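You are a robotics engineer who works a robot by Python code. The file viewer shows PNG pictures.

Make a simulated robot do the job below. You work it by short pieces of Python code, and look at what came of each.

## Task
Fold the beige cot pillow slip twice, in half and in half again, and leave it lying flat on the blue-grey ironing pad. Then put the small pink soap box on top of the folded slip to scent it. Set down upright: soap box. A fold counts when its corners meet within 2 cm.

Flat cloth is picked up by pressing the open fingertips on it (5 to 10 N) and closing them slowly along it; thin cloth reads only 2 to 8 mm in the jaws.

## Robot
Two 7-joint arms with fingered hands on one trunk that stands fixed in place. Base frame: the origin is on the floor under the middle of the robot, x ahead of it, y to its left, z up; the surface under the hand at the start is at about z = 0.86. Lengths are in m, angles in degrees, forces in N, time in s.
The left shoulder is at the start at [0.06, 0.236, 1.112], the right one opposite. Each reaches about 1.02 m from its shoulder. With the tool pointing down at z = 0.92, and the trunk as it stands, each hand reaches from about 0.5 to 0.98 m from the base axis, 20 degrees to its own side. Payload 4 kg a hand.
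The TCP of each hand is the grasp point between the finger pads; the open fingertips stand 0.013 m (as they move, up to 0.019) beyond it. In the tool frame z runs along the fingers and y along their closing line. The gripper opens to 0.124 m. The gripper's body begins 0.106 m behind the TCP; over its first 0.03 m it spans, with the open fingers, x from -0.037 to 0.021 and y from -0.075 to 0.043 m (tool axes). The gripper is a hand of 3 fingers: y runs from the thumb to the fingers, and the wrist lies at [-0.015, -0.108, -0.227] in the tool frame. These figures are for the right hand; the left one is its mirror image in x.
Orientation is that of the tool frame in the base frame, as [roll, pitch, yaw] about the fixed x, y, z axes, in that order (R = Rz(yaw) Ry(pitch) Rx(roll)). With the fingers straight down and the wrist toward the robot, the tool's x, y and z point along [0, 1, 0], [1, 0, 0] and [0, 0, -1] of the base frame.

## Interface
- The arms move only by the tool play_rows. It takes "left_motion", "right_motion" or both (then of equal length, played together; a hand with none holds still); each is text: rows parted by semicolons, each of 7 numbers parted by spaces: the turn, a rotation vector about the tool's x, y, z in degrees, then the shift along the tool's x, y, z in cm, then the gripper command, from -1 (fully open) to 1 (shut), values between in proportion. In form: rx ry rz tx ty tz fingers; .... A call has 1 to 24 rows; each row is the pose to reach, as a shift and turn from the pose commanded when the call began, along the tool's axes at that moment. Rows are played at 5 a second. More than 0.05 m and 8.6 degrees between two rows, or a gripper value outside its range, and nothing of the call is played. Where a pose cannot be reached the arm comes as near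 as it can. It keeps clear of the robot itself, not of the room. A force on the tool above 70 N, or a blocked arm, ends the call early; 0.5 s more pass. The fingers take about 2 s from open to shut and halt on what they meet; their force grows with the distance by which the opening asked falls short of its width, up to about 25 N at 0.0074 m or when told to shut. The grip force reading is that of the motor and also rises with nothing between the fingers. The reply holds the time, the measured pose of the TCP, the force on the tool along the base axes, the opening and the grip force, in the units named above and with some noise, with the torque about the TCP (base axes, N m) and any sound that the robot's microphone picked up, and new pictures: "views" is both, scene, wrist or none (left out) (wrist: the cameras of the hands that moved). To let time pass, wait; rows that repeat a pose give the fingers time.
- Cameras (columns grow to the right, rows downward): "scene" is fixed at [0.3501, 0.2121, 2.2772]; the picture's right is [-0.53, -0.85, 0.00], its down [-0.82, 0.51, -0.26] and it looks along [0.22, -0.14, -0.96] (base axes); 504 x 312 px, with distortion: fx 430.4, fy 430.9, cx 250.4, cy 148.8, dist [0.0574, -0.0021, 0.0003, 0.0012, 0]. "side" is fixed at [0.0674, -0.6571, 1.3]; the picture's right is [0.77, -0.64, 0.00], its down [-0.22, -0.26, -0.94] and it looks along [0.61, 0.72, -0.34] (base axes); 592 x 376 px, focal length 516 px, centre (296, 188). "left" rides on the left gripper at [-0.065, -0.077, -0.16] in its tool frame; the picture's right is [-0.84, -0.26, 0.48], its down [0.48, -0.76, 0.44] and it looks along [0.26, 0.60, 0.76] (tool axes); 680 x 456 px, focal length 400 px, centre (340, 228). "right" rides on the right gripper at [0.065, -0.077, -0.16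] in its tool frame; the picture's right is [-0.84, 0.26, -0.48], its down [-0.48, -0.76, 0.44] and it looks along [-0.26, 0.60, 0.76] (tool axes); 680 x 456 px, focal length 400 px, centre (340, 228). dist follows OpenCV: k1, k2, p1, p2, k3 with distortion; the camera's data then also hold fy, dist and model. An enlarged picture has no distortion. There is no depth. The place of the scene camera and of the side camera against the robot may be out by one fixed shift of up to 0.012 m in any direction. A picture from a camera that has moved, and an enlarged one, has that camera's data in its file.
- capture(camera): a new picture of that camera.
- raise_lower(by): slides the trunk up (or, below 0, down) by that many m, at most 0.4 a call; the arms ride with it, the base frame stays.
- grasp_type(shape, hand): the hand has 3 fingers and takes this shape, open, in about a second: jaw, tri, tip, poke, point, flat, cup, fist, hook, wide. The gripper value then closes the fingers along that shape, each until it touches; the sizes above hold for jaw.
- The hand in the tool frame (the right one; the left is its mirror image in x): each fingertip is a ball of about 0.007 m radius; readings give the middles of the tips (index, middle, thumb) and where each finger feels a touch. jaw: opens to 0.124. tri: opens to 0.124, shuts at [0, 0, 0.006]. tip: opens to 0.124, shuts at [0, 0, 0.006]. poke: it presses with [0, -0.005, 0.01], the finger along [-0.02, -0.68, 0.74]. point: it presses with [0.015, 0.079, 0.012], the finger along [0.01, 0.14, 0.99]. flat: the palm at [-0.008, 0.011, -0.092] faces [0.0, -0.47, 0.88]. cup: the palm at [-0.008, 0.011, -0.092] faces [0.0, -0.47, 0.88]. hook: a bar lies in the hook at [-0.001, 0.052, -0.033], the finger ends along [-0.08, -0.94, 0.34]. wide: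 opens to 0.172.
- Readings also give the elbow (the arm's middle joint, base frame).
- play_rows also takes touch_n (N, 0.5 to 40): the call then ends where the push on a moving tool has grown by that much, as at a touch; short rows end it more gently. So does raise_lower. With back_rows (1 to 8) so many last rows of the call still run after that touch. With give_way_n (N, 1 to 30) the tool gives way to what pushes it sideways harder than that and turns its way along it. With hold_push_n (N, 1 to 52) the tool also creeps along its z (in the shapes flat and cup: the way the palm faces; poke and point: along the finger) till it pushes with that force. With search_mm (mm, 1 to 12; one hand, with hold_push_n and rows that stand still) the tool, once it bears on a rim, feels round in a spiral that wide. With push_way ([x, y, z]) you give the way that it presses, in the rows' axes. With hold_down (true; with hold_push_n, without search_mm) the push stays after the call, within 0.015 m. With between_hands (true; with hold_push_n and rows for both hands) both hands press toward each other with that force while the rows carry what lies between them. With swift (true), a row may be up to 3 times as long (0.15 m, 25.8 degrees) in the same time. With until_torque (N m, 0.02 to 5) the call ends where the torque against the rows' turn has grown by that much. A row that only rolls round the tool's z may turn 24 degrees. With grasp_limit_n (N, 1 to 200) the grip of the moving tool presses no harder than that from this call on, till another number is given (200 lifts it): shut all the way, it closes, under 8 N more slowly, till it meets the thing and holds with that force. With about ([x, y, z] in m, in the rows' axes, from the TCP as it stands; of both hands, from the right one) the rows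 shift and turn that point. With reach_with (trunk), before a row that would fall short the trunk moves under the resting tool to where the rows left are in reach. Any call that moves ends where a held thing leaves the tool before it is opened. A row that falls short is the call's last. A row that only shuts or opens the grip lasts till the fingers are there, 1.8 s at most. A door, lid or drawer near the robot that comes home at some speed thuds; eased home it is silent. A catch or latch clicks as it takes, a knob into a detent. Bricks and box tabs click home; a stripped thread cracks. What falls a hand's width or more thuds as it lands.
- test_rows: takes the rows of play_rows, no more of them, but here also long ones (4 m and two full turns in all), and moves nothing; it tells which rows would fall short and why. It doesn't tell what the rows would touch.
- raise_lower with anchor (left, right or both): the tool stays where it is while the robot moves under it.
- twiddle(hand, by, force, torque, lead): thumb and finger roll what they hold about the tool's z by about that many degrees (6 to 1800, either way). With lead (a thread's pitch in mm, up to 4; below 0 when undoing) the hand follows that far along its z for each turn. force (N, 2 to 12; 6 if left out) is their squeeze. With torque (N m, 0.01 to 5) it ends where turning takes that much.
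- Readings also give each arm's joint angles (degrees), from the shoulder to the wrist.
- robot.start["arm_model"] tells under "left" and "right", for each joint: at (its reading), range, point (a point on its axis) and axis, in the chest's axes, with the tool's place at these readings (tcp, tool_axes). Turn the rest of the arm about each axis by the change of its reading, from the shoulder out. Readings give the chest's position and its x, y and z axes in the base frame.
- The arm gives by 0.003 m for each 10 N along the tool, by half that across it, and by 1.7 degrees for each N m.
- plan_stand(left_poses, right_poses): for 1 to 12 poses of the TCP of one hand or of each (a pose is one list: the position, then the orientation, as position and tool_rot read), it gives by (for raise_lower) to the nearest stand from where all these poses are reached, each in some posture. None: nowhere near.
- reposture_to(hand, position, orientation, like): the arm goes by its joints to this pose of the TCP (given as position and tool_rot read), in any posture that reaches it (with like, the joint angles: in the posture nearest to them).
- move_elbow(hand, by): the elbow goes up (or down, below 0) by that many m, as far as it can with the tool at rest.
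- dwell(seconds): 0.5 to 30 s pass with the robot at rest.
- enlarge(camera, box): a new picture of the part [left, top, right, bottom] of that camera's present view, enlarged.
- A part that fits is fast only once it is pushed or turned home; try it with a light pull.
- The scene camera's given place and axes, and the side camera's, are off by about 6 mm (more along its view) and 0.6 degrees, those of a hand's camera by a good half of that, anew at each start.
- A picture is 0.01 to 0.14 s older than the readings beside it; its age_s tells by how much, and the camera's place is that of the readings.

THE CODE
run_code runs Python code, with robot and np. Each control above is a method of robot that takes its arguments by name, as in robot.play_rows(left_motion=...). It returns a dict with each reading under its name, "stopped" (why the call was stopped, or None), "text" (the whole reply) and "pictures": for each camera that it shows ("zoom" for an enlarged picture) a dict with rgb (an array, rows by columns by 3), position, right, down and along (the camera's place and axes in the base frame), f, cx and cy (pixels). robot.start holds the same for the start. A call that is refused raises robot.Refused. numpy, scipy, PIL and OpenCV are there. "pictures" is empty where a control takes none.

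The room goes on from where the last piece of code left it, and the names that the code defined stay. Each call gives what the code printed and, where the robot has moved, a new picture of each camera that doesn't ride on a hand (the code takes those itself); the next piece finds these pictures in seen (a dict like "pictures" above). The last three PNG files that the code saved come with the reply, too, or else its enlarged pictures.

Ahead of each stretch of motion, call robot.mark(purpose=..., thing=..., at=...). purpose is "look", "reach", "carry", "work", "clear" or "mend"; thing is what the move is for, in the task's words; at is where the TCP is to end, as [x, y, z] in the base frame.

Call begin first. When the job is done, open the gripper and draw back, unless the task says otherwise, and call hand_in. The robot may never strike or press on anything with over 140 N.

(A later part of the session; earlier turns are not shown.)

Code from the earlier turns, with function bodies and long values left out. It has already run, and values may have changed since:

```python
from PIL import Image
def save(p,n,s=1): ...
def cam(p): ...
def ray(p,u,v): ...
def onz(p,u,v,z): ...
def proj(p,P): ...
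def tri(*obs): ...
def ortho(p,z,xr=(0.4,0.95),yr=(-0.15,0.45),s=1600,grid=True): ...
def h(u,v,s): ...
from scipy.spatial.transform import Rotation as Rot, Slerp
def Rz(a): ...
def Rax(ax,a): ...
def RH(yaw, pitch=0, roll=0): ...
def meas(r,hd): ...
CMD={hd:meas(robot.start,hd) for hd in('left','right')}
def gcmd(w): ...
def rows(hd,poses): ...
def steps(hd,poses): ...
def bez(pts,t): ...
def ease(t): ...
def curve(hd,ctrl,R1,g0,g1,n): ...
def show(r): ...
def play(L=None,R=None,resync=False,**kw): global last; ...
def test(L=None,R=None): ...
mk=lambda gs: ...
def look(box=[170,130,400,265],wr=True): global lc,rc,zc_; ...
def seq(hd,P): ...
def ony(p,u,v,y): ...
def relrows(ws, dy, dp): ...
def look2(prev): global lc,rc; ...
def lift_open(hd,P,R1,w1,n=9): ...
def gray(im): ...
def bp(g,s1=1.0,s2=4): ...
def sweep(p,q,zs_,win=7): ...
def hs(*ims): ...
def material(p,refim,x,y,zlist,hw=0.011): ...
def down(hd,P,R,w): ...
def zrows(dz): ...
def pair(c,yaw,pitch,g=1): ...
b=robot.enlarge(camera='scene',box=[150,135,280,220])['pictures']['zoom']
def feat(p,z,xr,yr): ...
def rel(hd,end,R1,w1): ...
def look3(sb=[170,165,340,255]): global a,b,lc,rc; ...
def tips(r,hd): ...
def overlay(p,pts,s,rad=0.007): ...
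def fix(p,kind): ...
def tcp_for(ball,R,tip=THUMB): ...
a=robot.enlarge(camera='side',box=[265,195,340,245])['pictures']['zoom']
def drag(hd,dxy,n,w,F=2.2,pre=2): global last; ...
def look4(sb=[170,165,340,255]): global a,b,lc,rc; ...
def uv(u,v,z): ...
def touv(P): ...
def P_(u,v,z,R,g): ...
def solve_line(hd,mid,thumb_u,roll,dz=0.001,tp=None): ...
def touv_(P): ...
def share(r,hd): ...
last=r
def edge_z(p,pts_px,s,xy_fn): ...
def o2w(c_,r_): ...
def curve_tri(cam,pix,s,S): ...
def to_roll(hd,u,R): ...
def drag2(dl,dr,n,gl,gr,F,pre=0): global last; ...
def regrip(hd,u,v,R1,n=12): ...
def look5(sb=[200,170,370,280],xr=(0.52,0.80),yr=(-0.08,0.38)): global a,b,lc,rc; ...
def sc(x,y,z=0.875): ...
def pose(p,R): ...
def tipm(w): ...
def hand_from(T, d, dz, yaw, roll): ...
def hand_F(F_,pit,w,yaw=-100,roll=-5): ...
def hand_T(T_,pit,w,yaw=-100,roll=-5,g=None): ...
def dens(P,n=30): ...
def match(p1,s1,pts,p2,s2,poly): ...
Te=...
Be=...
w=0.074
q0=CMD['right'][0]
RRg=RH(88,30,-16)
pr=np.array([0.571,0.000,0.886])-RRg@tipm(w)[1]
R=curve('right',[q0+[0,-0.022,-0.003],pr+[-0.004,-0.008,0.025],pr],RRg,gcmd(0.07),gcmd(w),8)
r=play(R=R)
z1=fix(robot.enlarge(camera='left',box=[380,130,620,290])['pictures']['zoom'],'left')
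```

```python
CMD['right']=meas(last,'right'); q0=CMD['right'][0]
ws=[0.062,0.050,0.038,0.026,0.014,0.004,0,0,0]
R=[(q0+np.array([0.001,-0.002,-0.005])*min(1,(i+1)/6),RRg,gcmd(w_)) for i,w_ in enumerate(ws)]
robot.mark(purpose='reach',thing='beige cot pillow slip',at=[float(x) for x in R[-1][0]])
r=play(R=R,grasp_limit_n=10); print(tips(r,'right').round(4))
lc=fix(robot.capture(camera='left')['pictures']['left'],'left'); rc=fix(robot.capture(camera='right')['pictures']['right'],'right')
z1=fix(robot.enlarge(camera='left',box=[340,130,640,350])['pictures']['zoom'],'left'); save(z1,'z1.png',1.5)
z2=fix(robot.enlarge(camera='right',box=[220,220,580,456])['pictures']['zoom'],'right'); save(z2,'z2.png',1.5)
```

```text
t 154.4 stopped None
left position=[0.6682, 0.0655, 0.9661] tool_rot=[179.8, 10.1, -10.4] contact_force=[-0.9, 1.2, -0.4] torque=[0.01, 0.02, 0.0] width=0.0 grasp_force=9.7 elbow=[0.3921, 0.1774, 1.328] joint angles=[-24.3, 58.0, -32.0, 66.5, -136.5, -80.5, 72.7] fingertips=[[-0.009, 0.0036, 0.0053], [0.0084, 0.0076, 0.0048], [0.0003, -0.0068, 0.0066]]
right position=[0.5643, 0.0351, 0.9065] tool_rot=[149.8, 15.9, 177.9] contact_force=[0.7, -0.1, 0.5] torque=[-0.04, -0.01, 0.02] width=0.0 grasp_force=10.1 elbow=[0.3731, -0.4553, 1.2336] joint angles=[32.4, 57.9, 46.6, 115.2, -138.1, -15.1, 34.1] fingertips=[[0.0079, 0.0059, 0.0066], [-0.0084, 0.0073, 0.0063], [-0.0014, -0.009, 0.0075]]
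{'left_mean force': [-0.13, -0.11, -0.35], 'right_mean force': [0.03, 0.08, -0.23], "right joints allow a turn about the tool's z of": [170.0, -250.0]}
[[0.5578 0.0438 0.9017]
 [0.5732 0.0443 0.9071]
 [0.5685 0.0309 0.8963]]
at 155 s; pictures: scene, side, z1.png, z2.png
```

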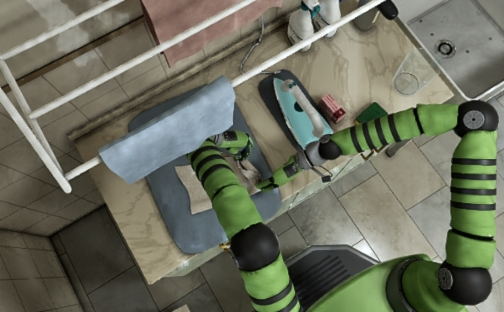

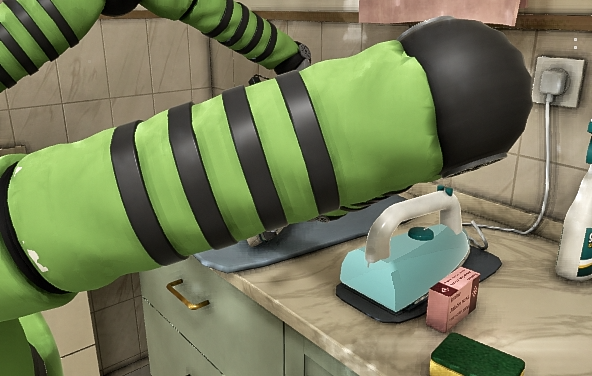

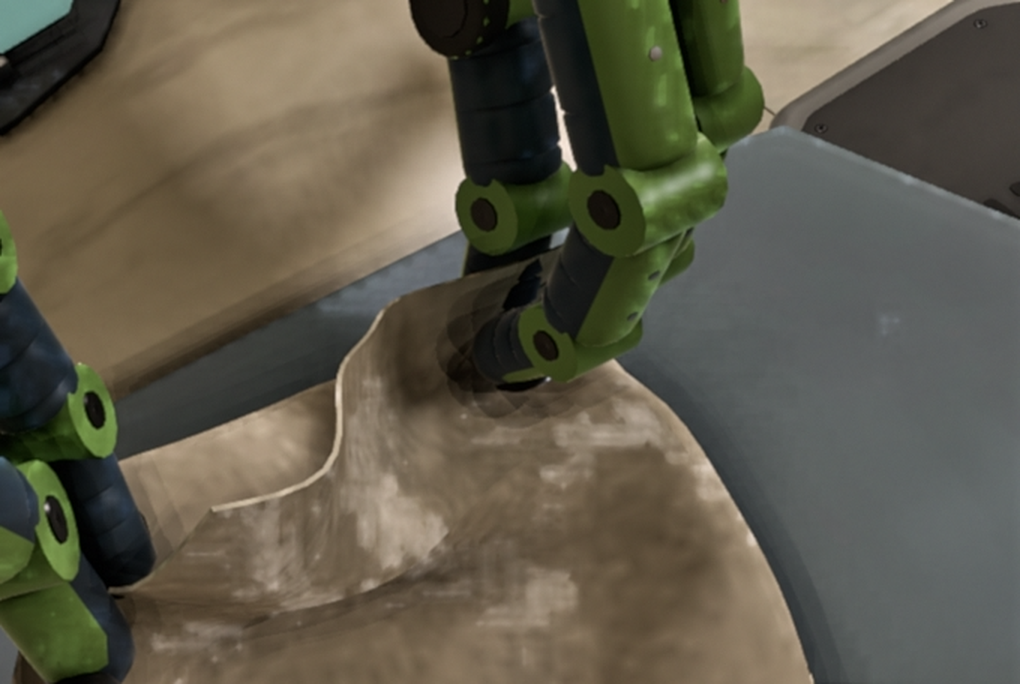

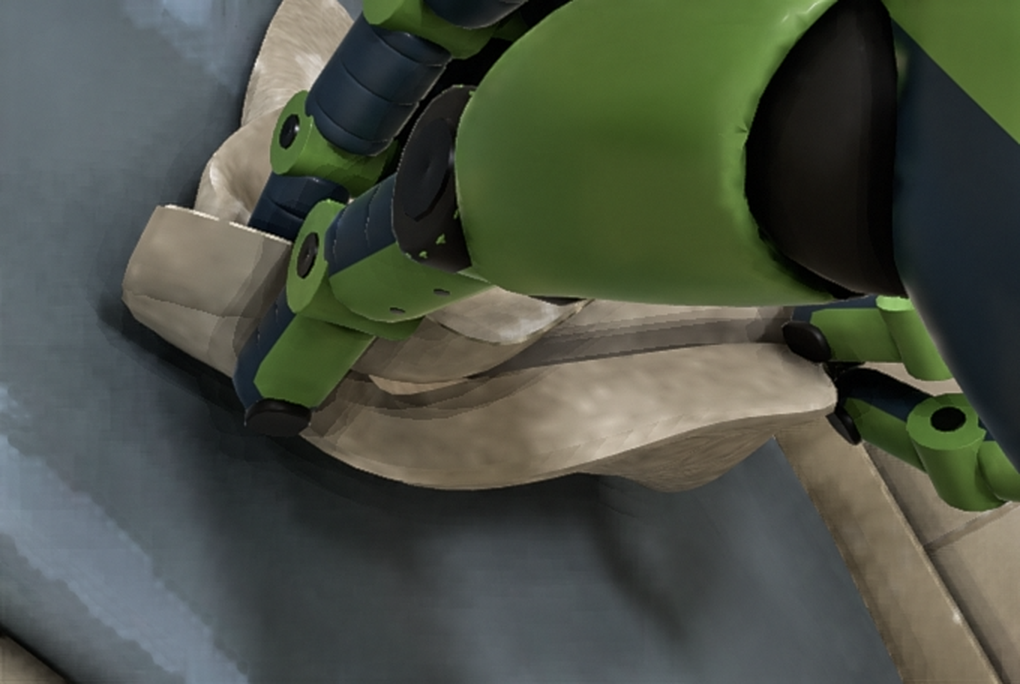

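```python
from scipy.interpolate import CubicSpline
def pinch(r,hd):
    t=tips(r,hd); return (t[0]+t[1])/4+t[2]/2
PIN=np.array([0,-0.001,0.0065])
def arc(hd,way,Rs,n,g=1):
    # pinch point through way points, orientations slerped through Rs (equal steps of the parameter)
    p0,R0=CMD[hd]; P=np.array([p0+R0@PIN]+[np.array(x,float) for x in way]); s=np.linspace(0,1,len(P))
    cs=CubicSpline(s,P); sl=Slerp(s,Rot.from_matrix([R0]+Rs)); out=[]
    for i in range(1,n+1):
        e=ease(i/n); R_=sl(e).as_matrix(); out.append((cs(e)-R_@PIN,R_,g))
    return out
print(pinch(last,'left').round(4),pinch(last,'right').round(4))
L=arc('left',[(0.683,0.088,0.964),(0.702,0.118,0.964),(0.722,0.158,0.950),(0.736,0.192,0.922)],[RH(-99,3,-10),RH(-98,8,-9),RH(-96,14,-7),RH(-94,20,-5)],16)
R=arc('right',[(0.567,0.072,0.945),(0.579,0.125,0.972),(0.597,0.182,0.968),(0.612,0.228,0.940)],[RH(82,22,-15),RH(75,14,-14),RH(68,7,-13),RH(62,0,-12)],16)
test(L,R)
print([round(float(np.linalg.norm((l[0]+l[1]@PIN)-(q[0]+q[1]@PIN))),3) for l,q in zip(L,R)])
```

```text
[0.6673 0.0663 0.9604] [0.567  0.0375 0.9003]
L steps [0.015 2.143]
R steps [0.019 3.712]
every row is in reach
left fingertips at the last pose, as now bent (base frame): [[0.728, 0.188, 0.924], [0.746, 0.184, 0.923], [0.738, 0.197, 0.917]]
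right fingertips at the last pose, as now bent (base frame): [[0.607, 0.236, 0.94], [0.623, 0.229, 0.942], [0.608, 0.218, 0.94]]
[0.119, 0.119, 0.118, 0.118, 0.119, 0.12, 0.122, 0.123, 0.125, 0.127, 0.128, 0.129, 0.13, 0.13, 0.13, 0.13]
at 155 s; pictures: scene, side
```

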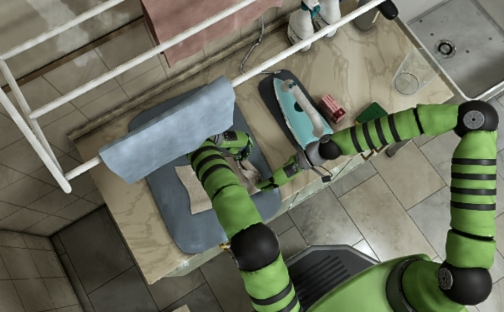

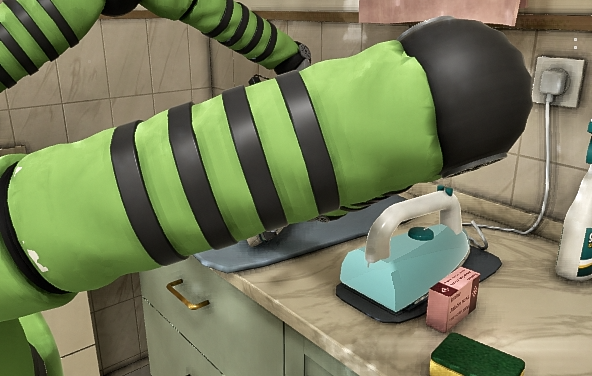

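```python
R=arc('right',[(0.567,0.072,0.945),(0.580,0.125,0.972),(0.601,0.182,0.968),(0.617,0.228,0.940)],[RH(82,22,-15),RH(75,14,-14),RH(68,7,-13),RH(62,0,-12)],16)
robot.mark(purpose='work',thing='beige cot pillow slip',at=[float(x) for x in L[-1][0]])
r=play(L,R); print(pinch(r,'left').round(4),pinch(r,'right').round(4))
look5([200,160,320,240])
Image.fromarray(ortho(b,0.873,(0.52,0.82),(0.02,0.36),2400)).save('o1.png')
```

```text
t 158.5 stopped None
left position=[0.738, 0.1939, 0.9249] tool_rot=[159.7, 5.4, -4.5] contact_force=[-1.4, 1.1, 0.5] torque=[-0.02, 0.03, -0.05] width=0.0 grasp_force=10.3 elbow=[0.4368, 0.2991, 1.2266] joint angles=[0.1, 65.7, -25.8, 48.6, -123.6, -91.6, 64.0] fingertips=[[-0.009, 0.0032, 0.0059], [0.0084, 0.0076, 0.0048], [0.0003, -0.0068, 0.0066]]
right position=[0.6137, 0.2274, 0.9459] tool_rot=[179.9, 12.0, 152.0] contact_force=[0.8, -0.6, -0.5] torque=[-0.04, 0.01, -0.03] width=0.0 grasp_force=10.1 elbow=[0.2493, 0.0017, 1.3678] joint angles=[-62.1, 61.3, -35.9, 87.3, -119.1, -20.5, 104.1] fingertips=[[0.0079, 0.0061, 0.005], [-0.0084, 0.007, 0.0076], [-0.0012, -0.0092, 0.0068]]
{"left joints allow a turn about the tool's z of": [20.0, -100.0], "right joints allow a turn about the tool's z of": [40.0, -90.0]}
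[0.7373 0.1925 0.9191] [0.6149 0.2253 0.9396]
at 159 s; pictures: scene, side, a.png, w.png, o1.png
```

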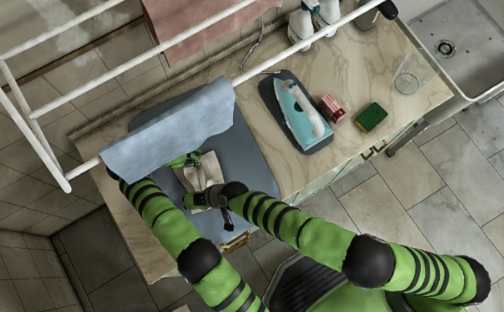

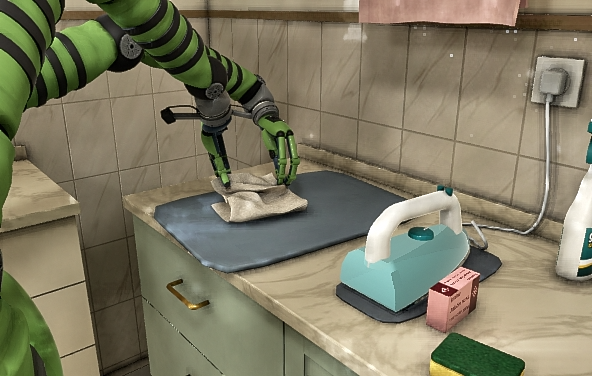

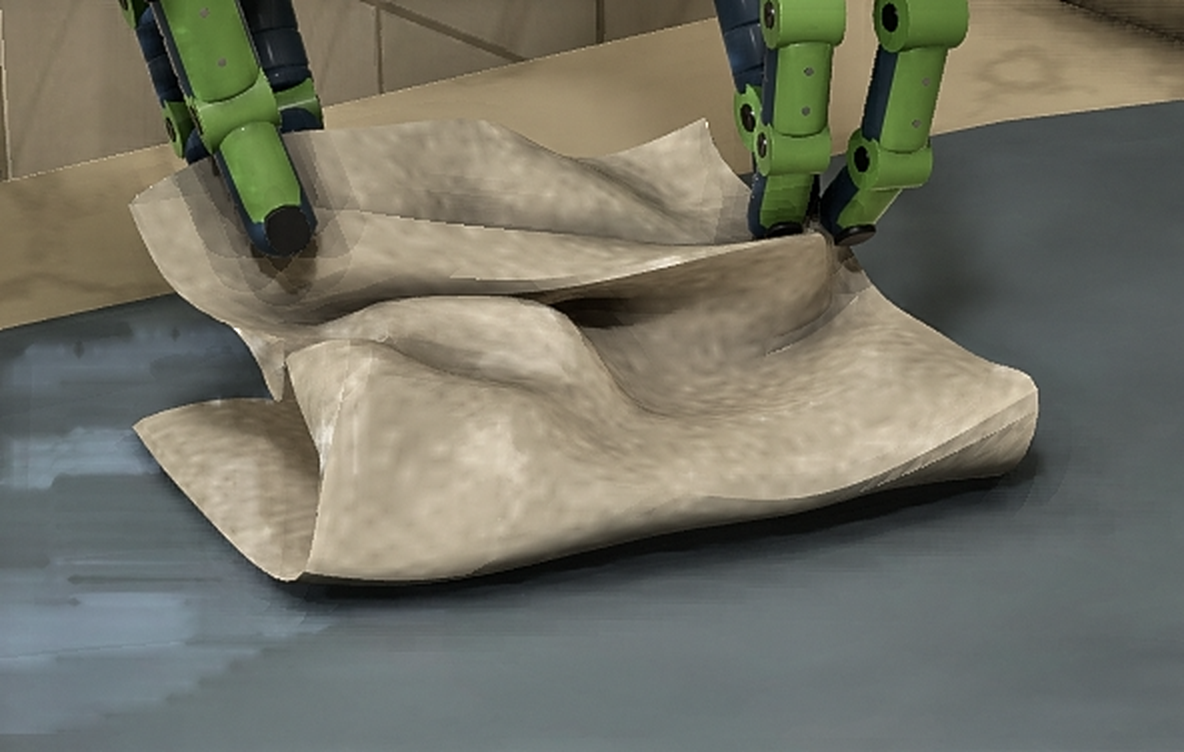

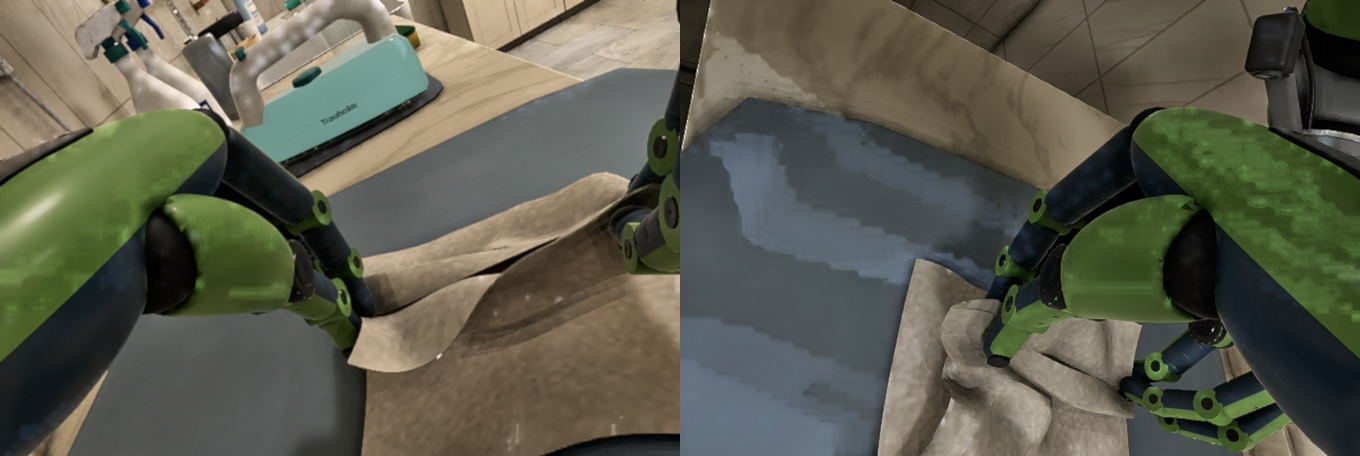

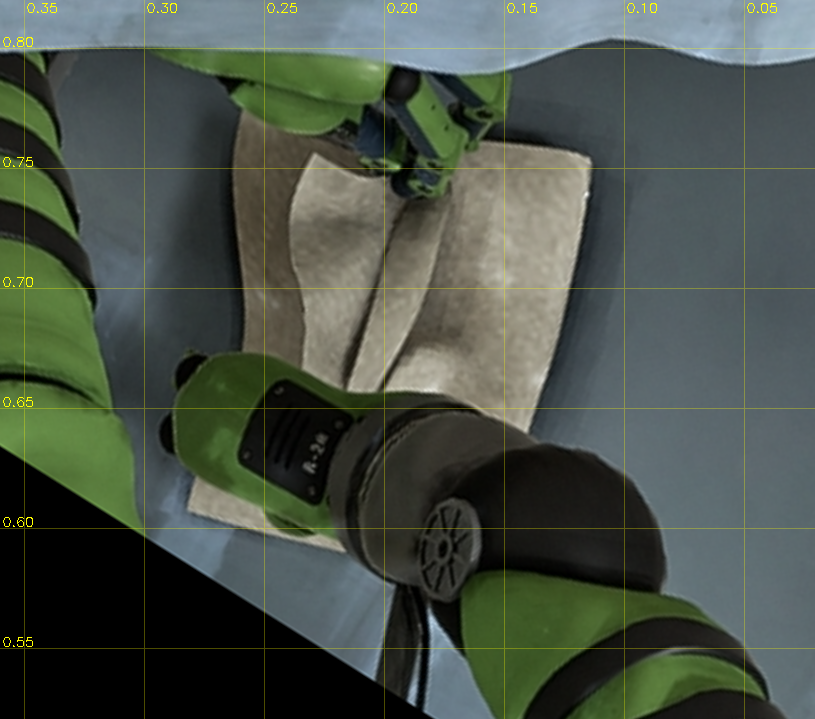

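```python
for uv_ in [(367,378),(364,420),(361,455),(585,453),(630,440),(678,436)]: print(uv_,onz(lc,*uv_,0.874).round(4))
print('TR',tri((a,*h(706,120,2)),(lc,348,363)))
print('CR',tri((a,*h(130,205,2)),(rc,955-680,303)))
print('CL',onz(a,*h(133,428,2),0.874), onz(rc,917-680,259,0.874))
z1=fix(robot.enlarge(camera='left',box=[290,256,590,456])['pictures']['zoom'],'left'); save(z1,'z1.png',1.5)
z2=fix(robot.enlarge(camera='right',box=[200,240,560,456])['pictures']['zoom'],'right'); save(z2,'z2.png',1.5)
z3=fix(robot.enlarge(camera='scene',box=[165,140,235,185])['pictures']['zoom'],'scene'); Image.fromarray(ortho(z3,0.873,(0.68,0.82),(0.12,0.32),5000)).save('z3.png')
```

```text
(367, 378) [0.7494 0.1899 0.874 ]
(364, 420) [0.756  0.2115 0.874 ]
(361, 455) [0.761  0.2269 0.874 ]
(585, 453) [0.6746 0.259  0.874 ]
(630, 440) [0.6587 0.2604 0.874 ]
(678, 436) [0.6448 0.2644 0.874 ]
TR (array([0.73710757, 0.22681007, 0.93560798]), [0.0004, 0.0004])
CR (array([0.58392838, 0.23565778, 0.94606515]), [0.0002, 0.0002])
CL [0.60611199 0.27887238 0.874     ] [0.60457223 0.27706691 0.874     ]
at 159 s; pictures: z1.png, z2.png, z3.png
```

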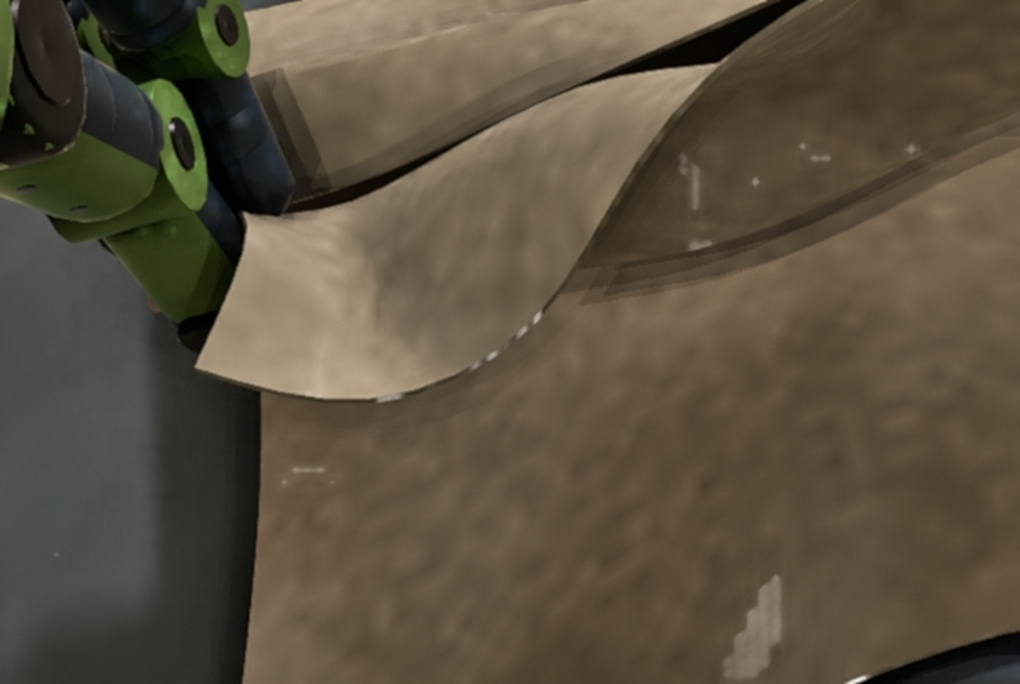

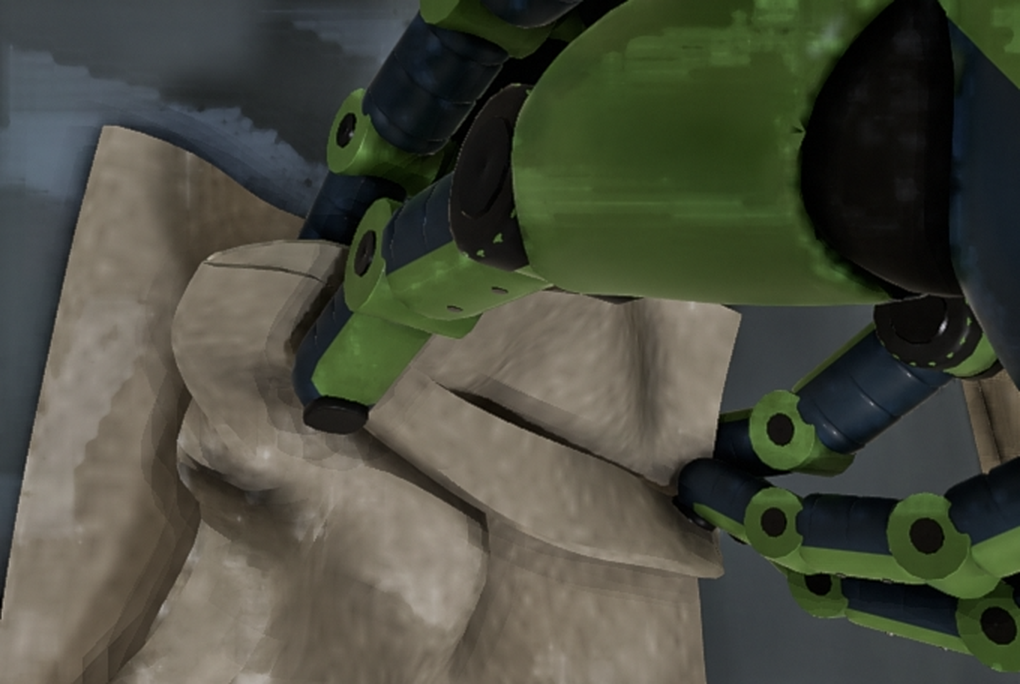

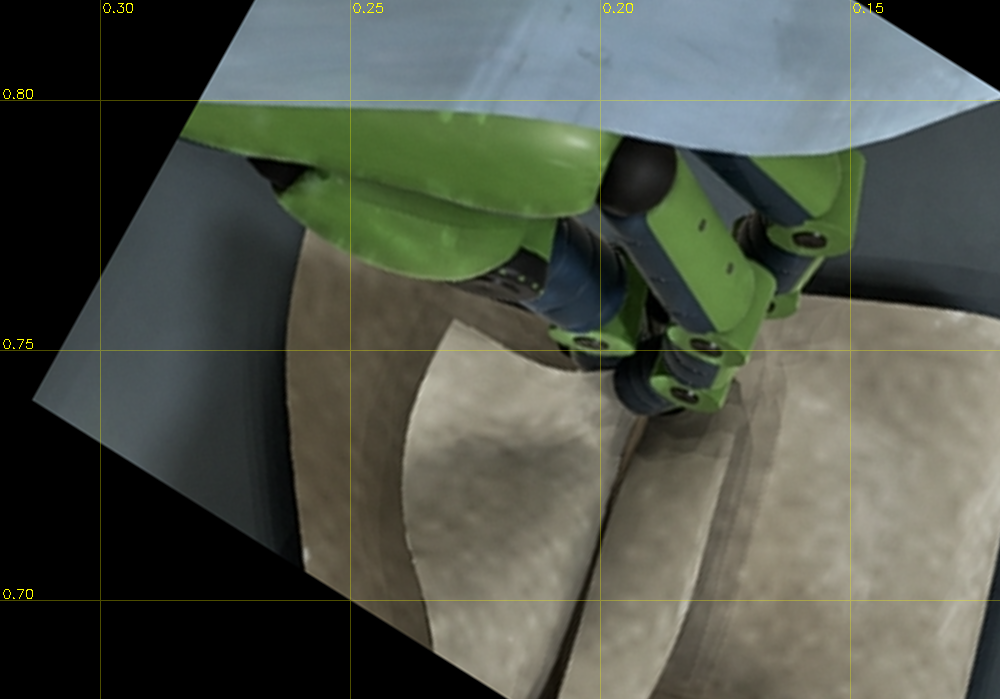

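```python
L=arc('left',[(0.749,0.201,0.905),(0.756,0.205,0.890)],[RH(-90,20,-3),RH(-86,20,-1)],6)
R=arc('right',[(0.619,0.222,0.925),(0.623,0.218,0.912)],[RH(62,-1,-12),RH(62,-3,-12)],6)
test(L,R)
```

```text
L steps [0.009 1.822]
R steps [0.006 0.815]
every row is in reach
left fingertips at the last pose, as now bent (base frame): [[0.748, 0.2, 0.891], [0.767, 0.197, 0.892], [0.758, 0.209, 0.885]]
right fingertips at the last pose, as now bent (base frame): [[0.618, 0.226, 0.912], [0.634, 0.219, 0.914], [0.619, 0.208, 0.913]]
at 159 s; pictures: scene, side
```

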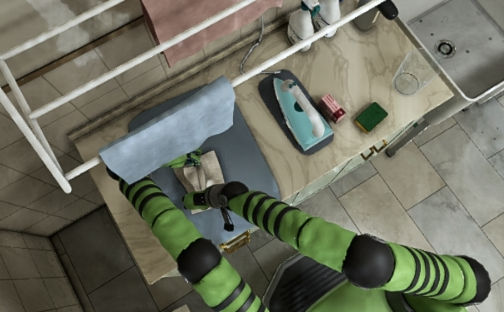

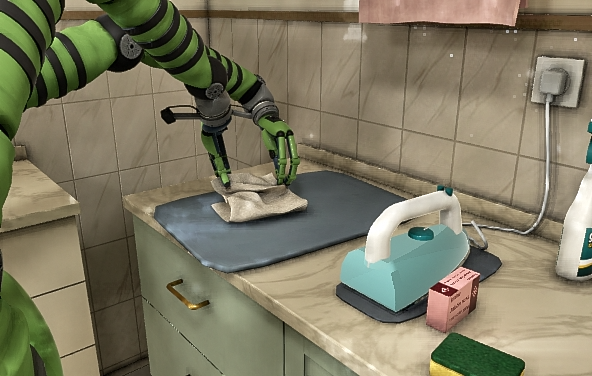

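```python
L=arc('left',[(0.744,0.196,0.912),(0.749,0.198,0.904)],[RH(-91,20,-4),RH(-88,20,-3)],5)
R=arc('right',[(0.619,0.222,0.925),(0.622,0.218,0.911)],[RH(62,-1,-12),RH(62,-2,-12)],5)
pR,RR_,_=R[-1]
for w_ in(0.008,0.018,0.028,0.030):
    R.append((pR+RR_@[0,w_/2,0],RR_,gcmd(w_))); L.append(L[-1])
robot.mark(purpose='work',thing='beige cot pillow slip',at=[float(x) for x in R[-1][0]])
r=play(L,R); print(pinch(r,'left').round(4),tips(r,'right').round(4))
look5([200,160,320,240])
Image.fromarray(ortho(b,0.873,(0.52,0.82),(0.02,0.36),2400)).save('o1.png')
```

```text
t 161.8 stopped None
left position=[0.7506, 0.199, 0.9081] tool_rot=[159.8, 3.2, 1.7] contact_force=[-0.4, 0.3, 0.6] torque=[0.01, 0.04, -0.02] width=0.0 grasp_force=10.2 elbow=[0.4356, 0.3056, 1.2349] joint angles=[1.3, 64.1, -23.5, 53.6, -122.6, -83.6, 62.1] fingertips=[[-0.0082, 0.0034, 0.0051], [0.0084, 0.0076, 0.0048], [0.0003, -0.0068, 0.0066]]
right position=[0.6287, 0.231, 0.9178] tool_rot=[-177.8, 11.9, 152.2] contact_force=[-0.7, -0.2, 0.3] torque=[-0.01, -0.02, 0.01] width=0.0302 grasp_force=0.1 elbow=[0.2641, 0.0176, 1.3451] joint angles=[-61.4, 66.5, -37.7, 82.8, -119.4, -22.7, 106.5] fingertips=[[0.0082, 0.0227, 0.0049], [-0.0091, 0.0227, 0.0041], [0.0, -0.0223, 0.0083]]
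{"left joints allow a turn about the tool's z of": [30.0, -100.0], "right joints allow a turn about the tool's z of": [40.0, -80.0]}
[0.7505 0.1976 0.9025] [[0.6331 0.2541 0.9105]
 [0.648  0.2463 0.9148]
 [0.6195 0.2103 0.9105]]
at 162 s; pictures: scene, side, a.png, w.png, o1.png
```

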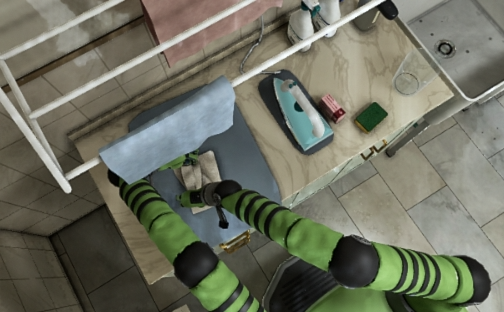

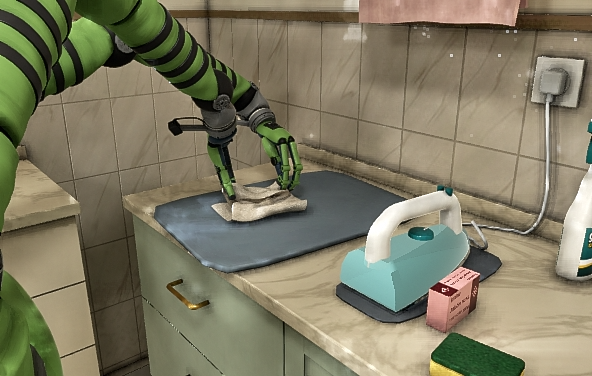

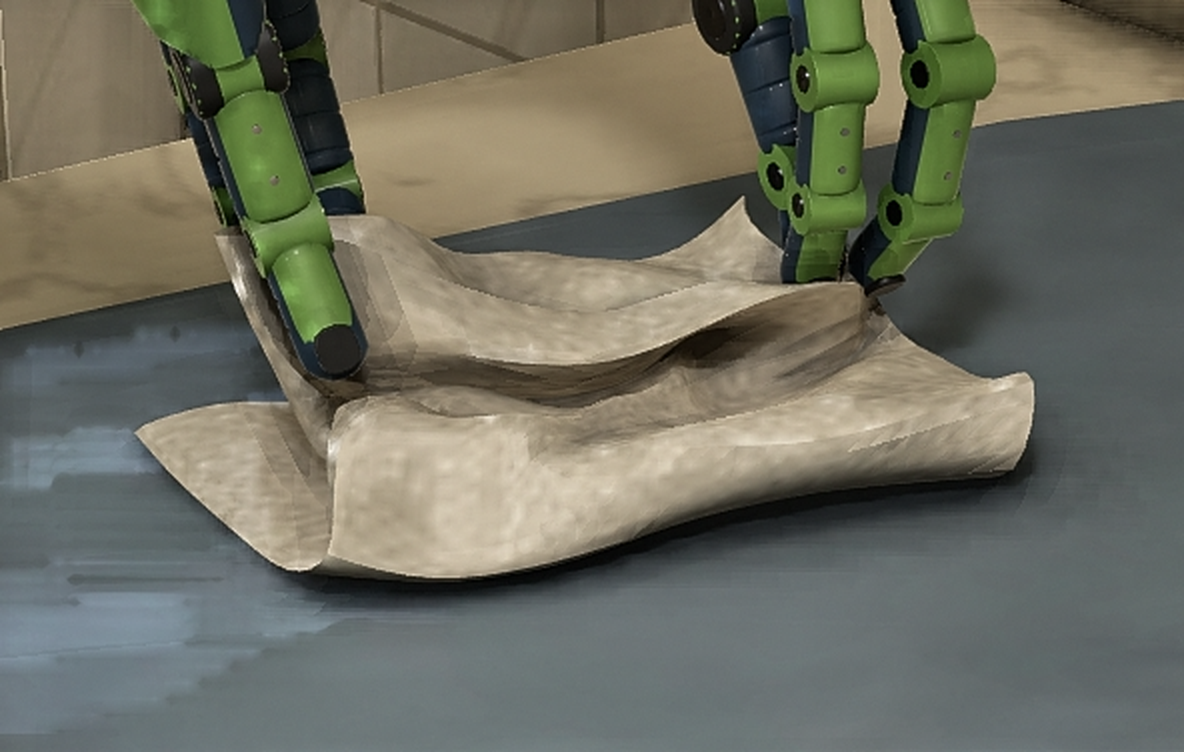

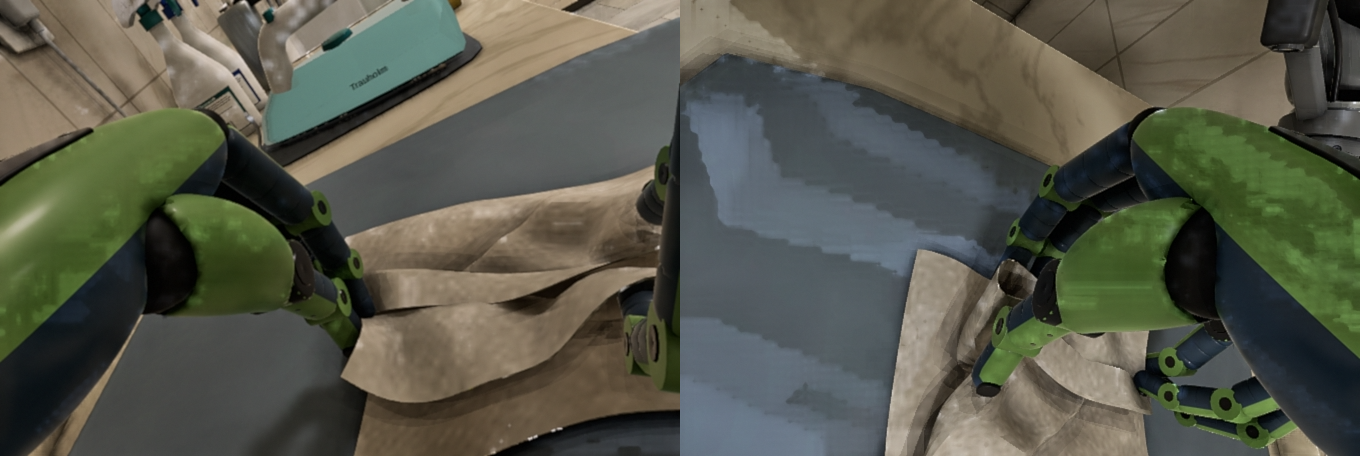

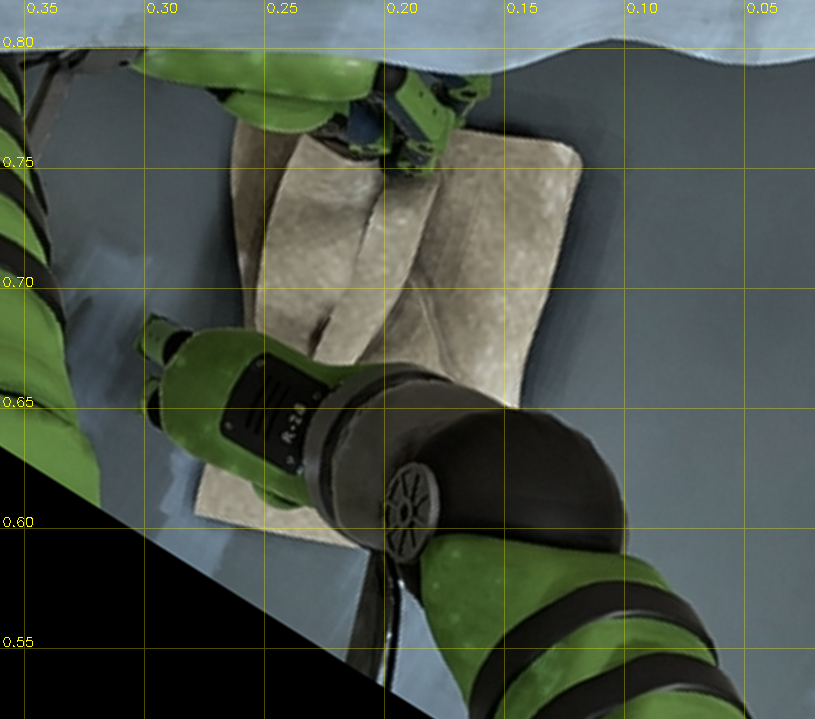

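```python
CMD['right']=meas(last,'right')
def thumb_path(hd,way,Rs,w0,w1,n):
    p0,R0=CMD[hd]; P=np.array([p0+R0@tipm(w0)[1]]+[np.array(x,float) for x in way]); s=np.linspace(0,1,len(P))
    cs=CubicSpline(s,P); sl=Slerp(s,Rot.from_matrix([R0]+Rs)); out=[]
    for i in range(1,n+1):
        e=ease(i/n); R_=sl(e).as_matrix(); w_=w0+(w1-w0)*e; out.append((cs(e)-R_@tipm(w_)[1],R_,gcmd(w_)))
    return out
R=thumb_path('right',[(0.617,0.228,0.911),(0.615,0.245,0.903),(0.614,0.256,0.893)],[RH(60,5,-10),RH(58,12,-7),RH(56,18,-5)],0.03,0.04,9)
test(R=R)
robot.mark(purpose='work',thing='beige cot pillow slip',at=[float(x) for x in R[-1][0]])
r=play(R=R); print(pinch(r,'left').round(4),tips(r,'right').round(4))
look5([200,160,320,240])
Image.fromarray(ortho(b,0.873,(0.52,0.82),(0.02,0.36),2400)).save('o1.png')
```

```text
R steps [0.007 3.161]
every row is in reach
right fingertips at the last pose, as now bent (base frame): [[0.631, 0.3, 0.91], [0.645, 0.29, 0.912], [0.616, 0.261, 0.894]]
t 164.2 stopped None
left position=[0.7505, 0.1992, 0.9081] tool_rot=[159.8, 3.2, 1.7] contact_force=[0.5, 0.0, 0.3] torque=[-0.01, 0.01, 0.03] width=0.0 grasp_force=10.2 elbow=[0.4356, 0.3056, 1.2349] joint angles=[1.4, 64.0, -23.5, 53.7, -122.6, -83.6, 62.0] fingertips=[[-0.0082, 0.0034, 0.0051], [0.0084, 0.0072, 0.0052], [0.0003, -0.0068, 0.0066]]
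right position=[0.6255, 0.2756, 0.9096] tool_rot=[161.9, 5.0, 145.9] contact_force=[-0.2, -0.2, -0.3] torque=[0.03, -0.03, -0.02] width=0.0403 grasp_force=0.2 elbow=[0.4175, -0.1707, 1.2768] joint angles=[-15.0, 65.2, 30.4, 91.3, -135.1, 19.9, 86.0] fingertips=[[0.0078, 0.0266, 0.0052], [-0.0089, 0.0264, 0.0041], [-0.001, -0.0278, 0.008]]
{"right joints allow a turn about the tool's z of": [120.0, -120.0]}
[0.7504 0.1979 0.9023] [[0.6339 0.3024 0.9122]
 [0.6473 0.2927 0.9147]
 [0.6141 0.2544 0.8935]]
at 164 s; pictures: scene, side, a.png, w.png, o1.png
```

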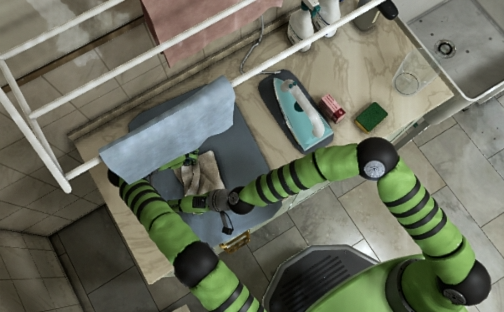

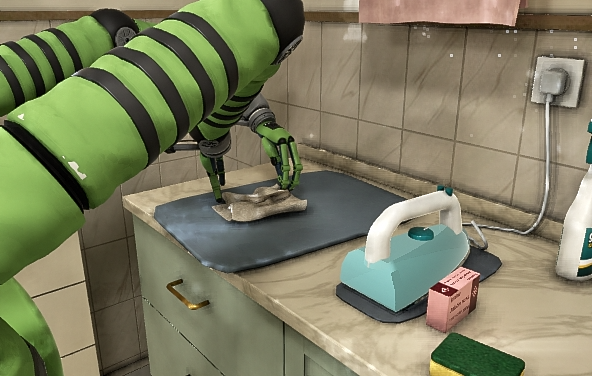

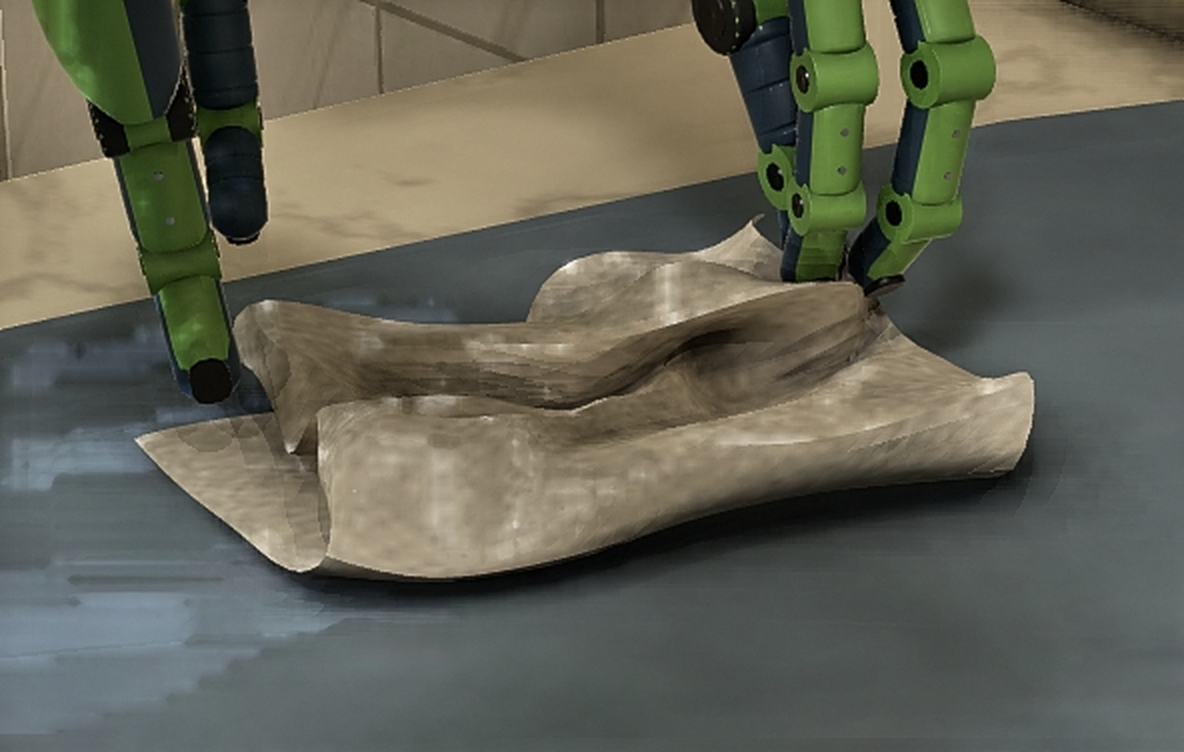

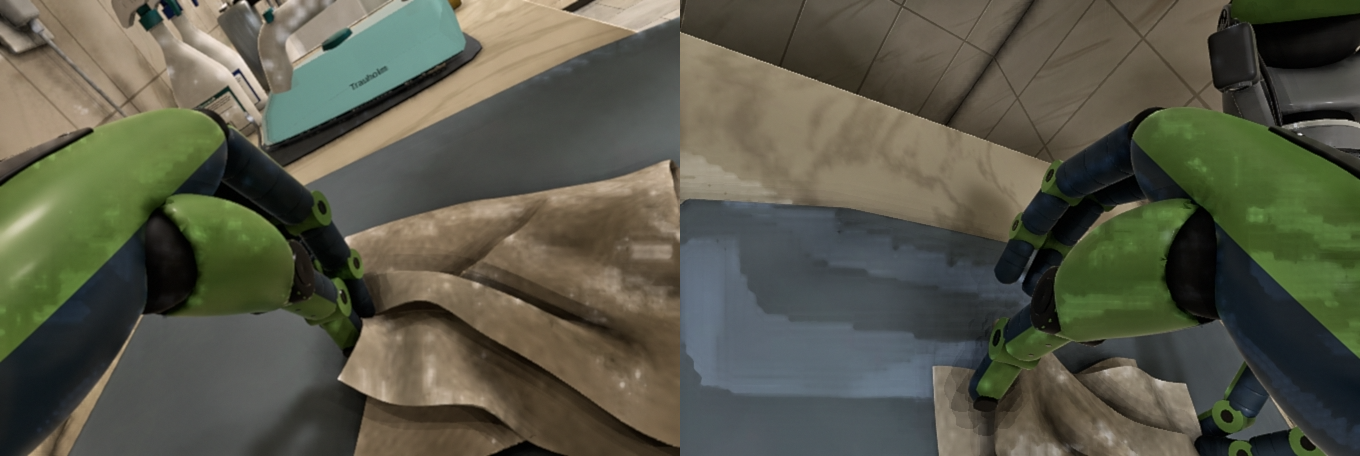

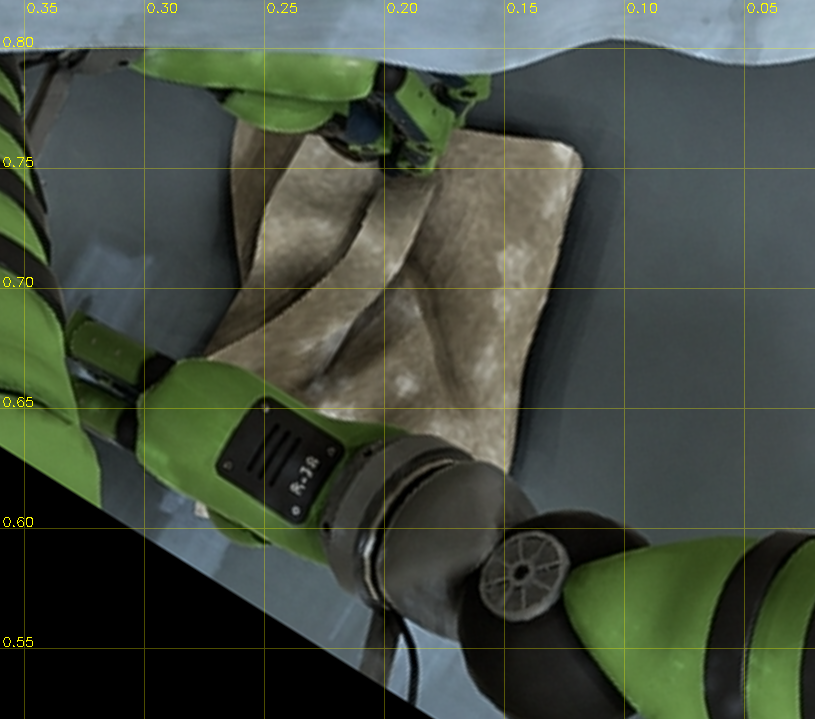

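```python
z1=fix(robot.enlarge(camera='left',box=[320,190,680,456])['pictures']['zoom'],'left'); save(z1,'z1.png',1.5)
z2=fix(robot.enlarge(camera='right',box=[230,290,550,456])['pictures']['zoom'],'right'); save(z2,'z2.png',1.5)
z3=fix(robot.enlarge(camera='side',box=[208,180,278,226])['pictures']['zoom'],'side'); save(z3,'z3.png',2)
```

```text
at 164 s; pictures: z1.png, z2.png, z3.png
```

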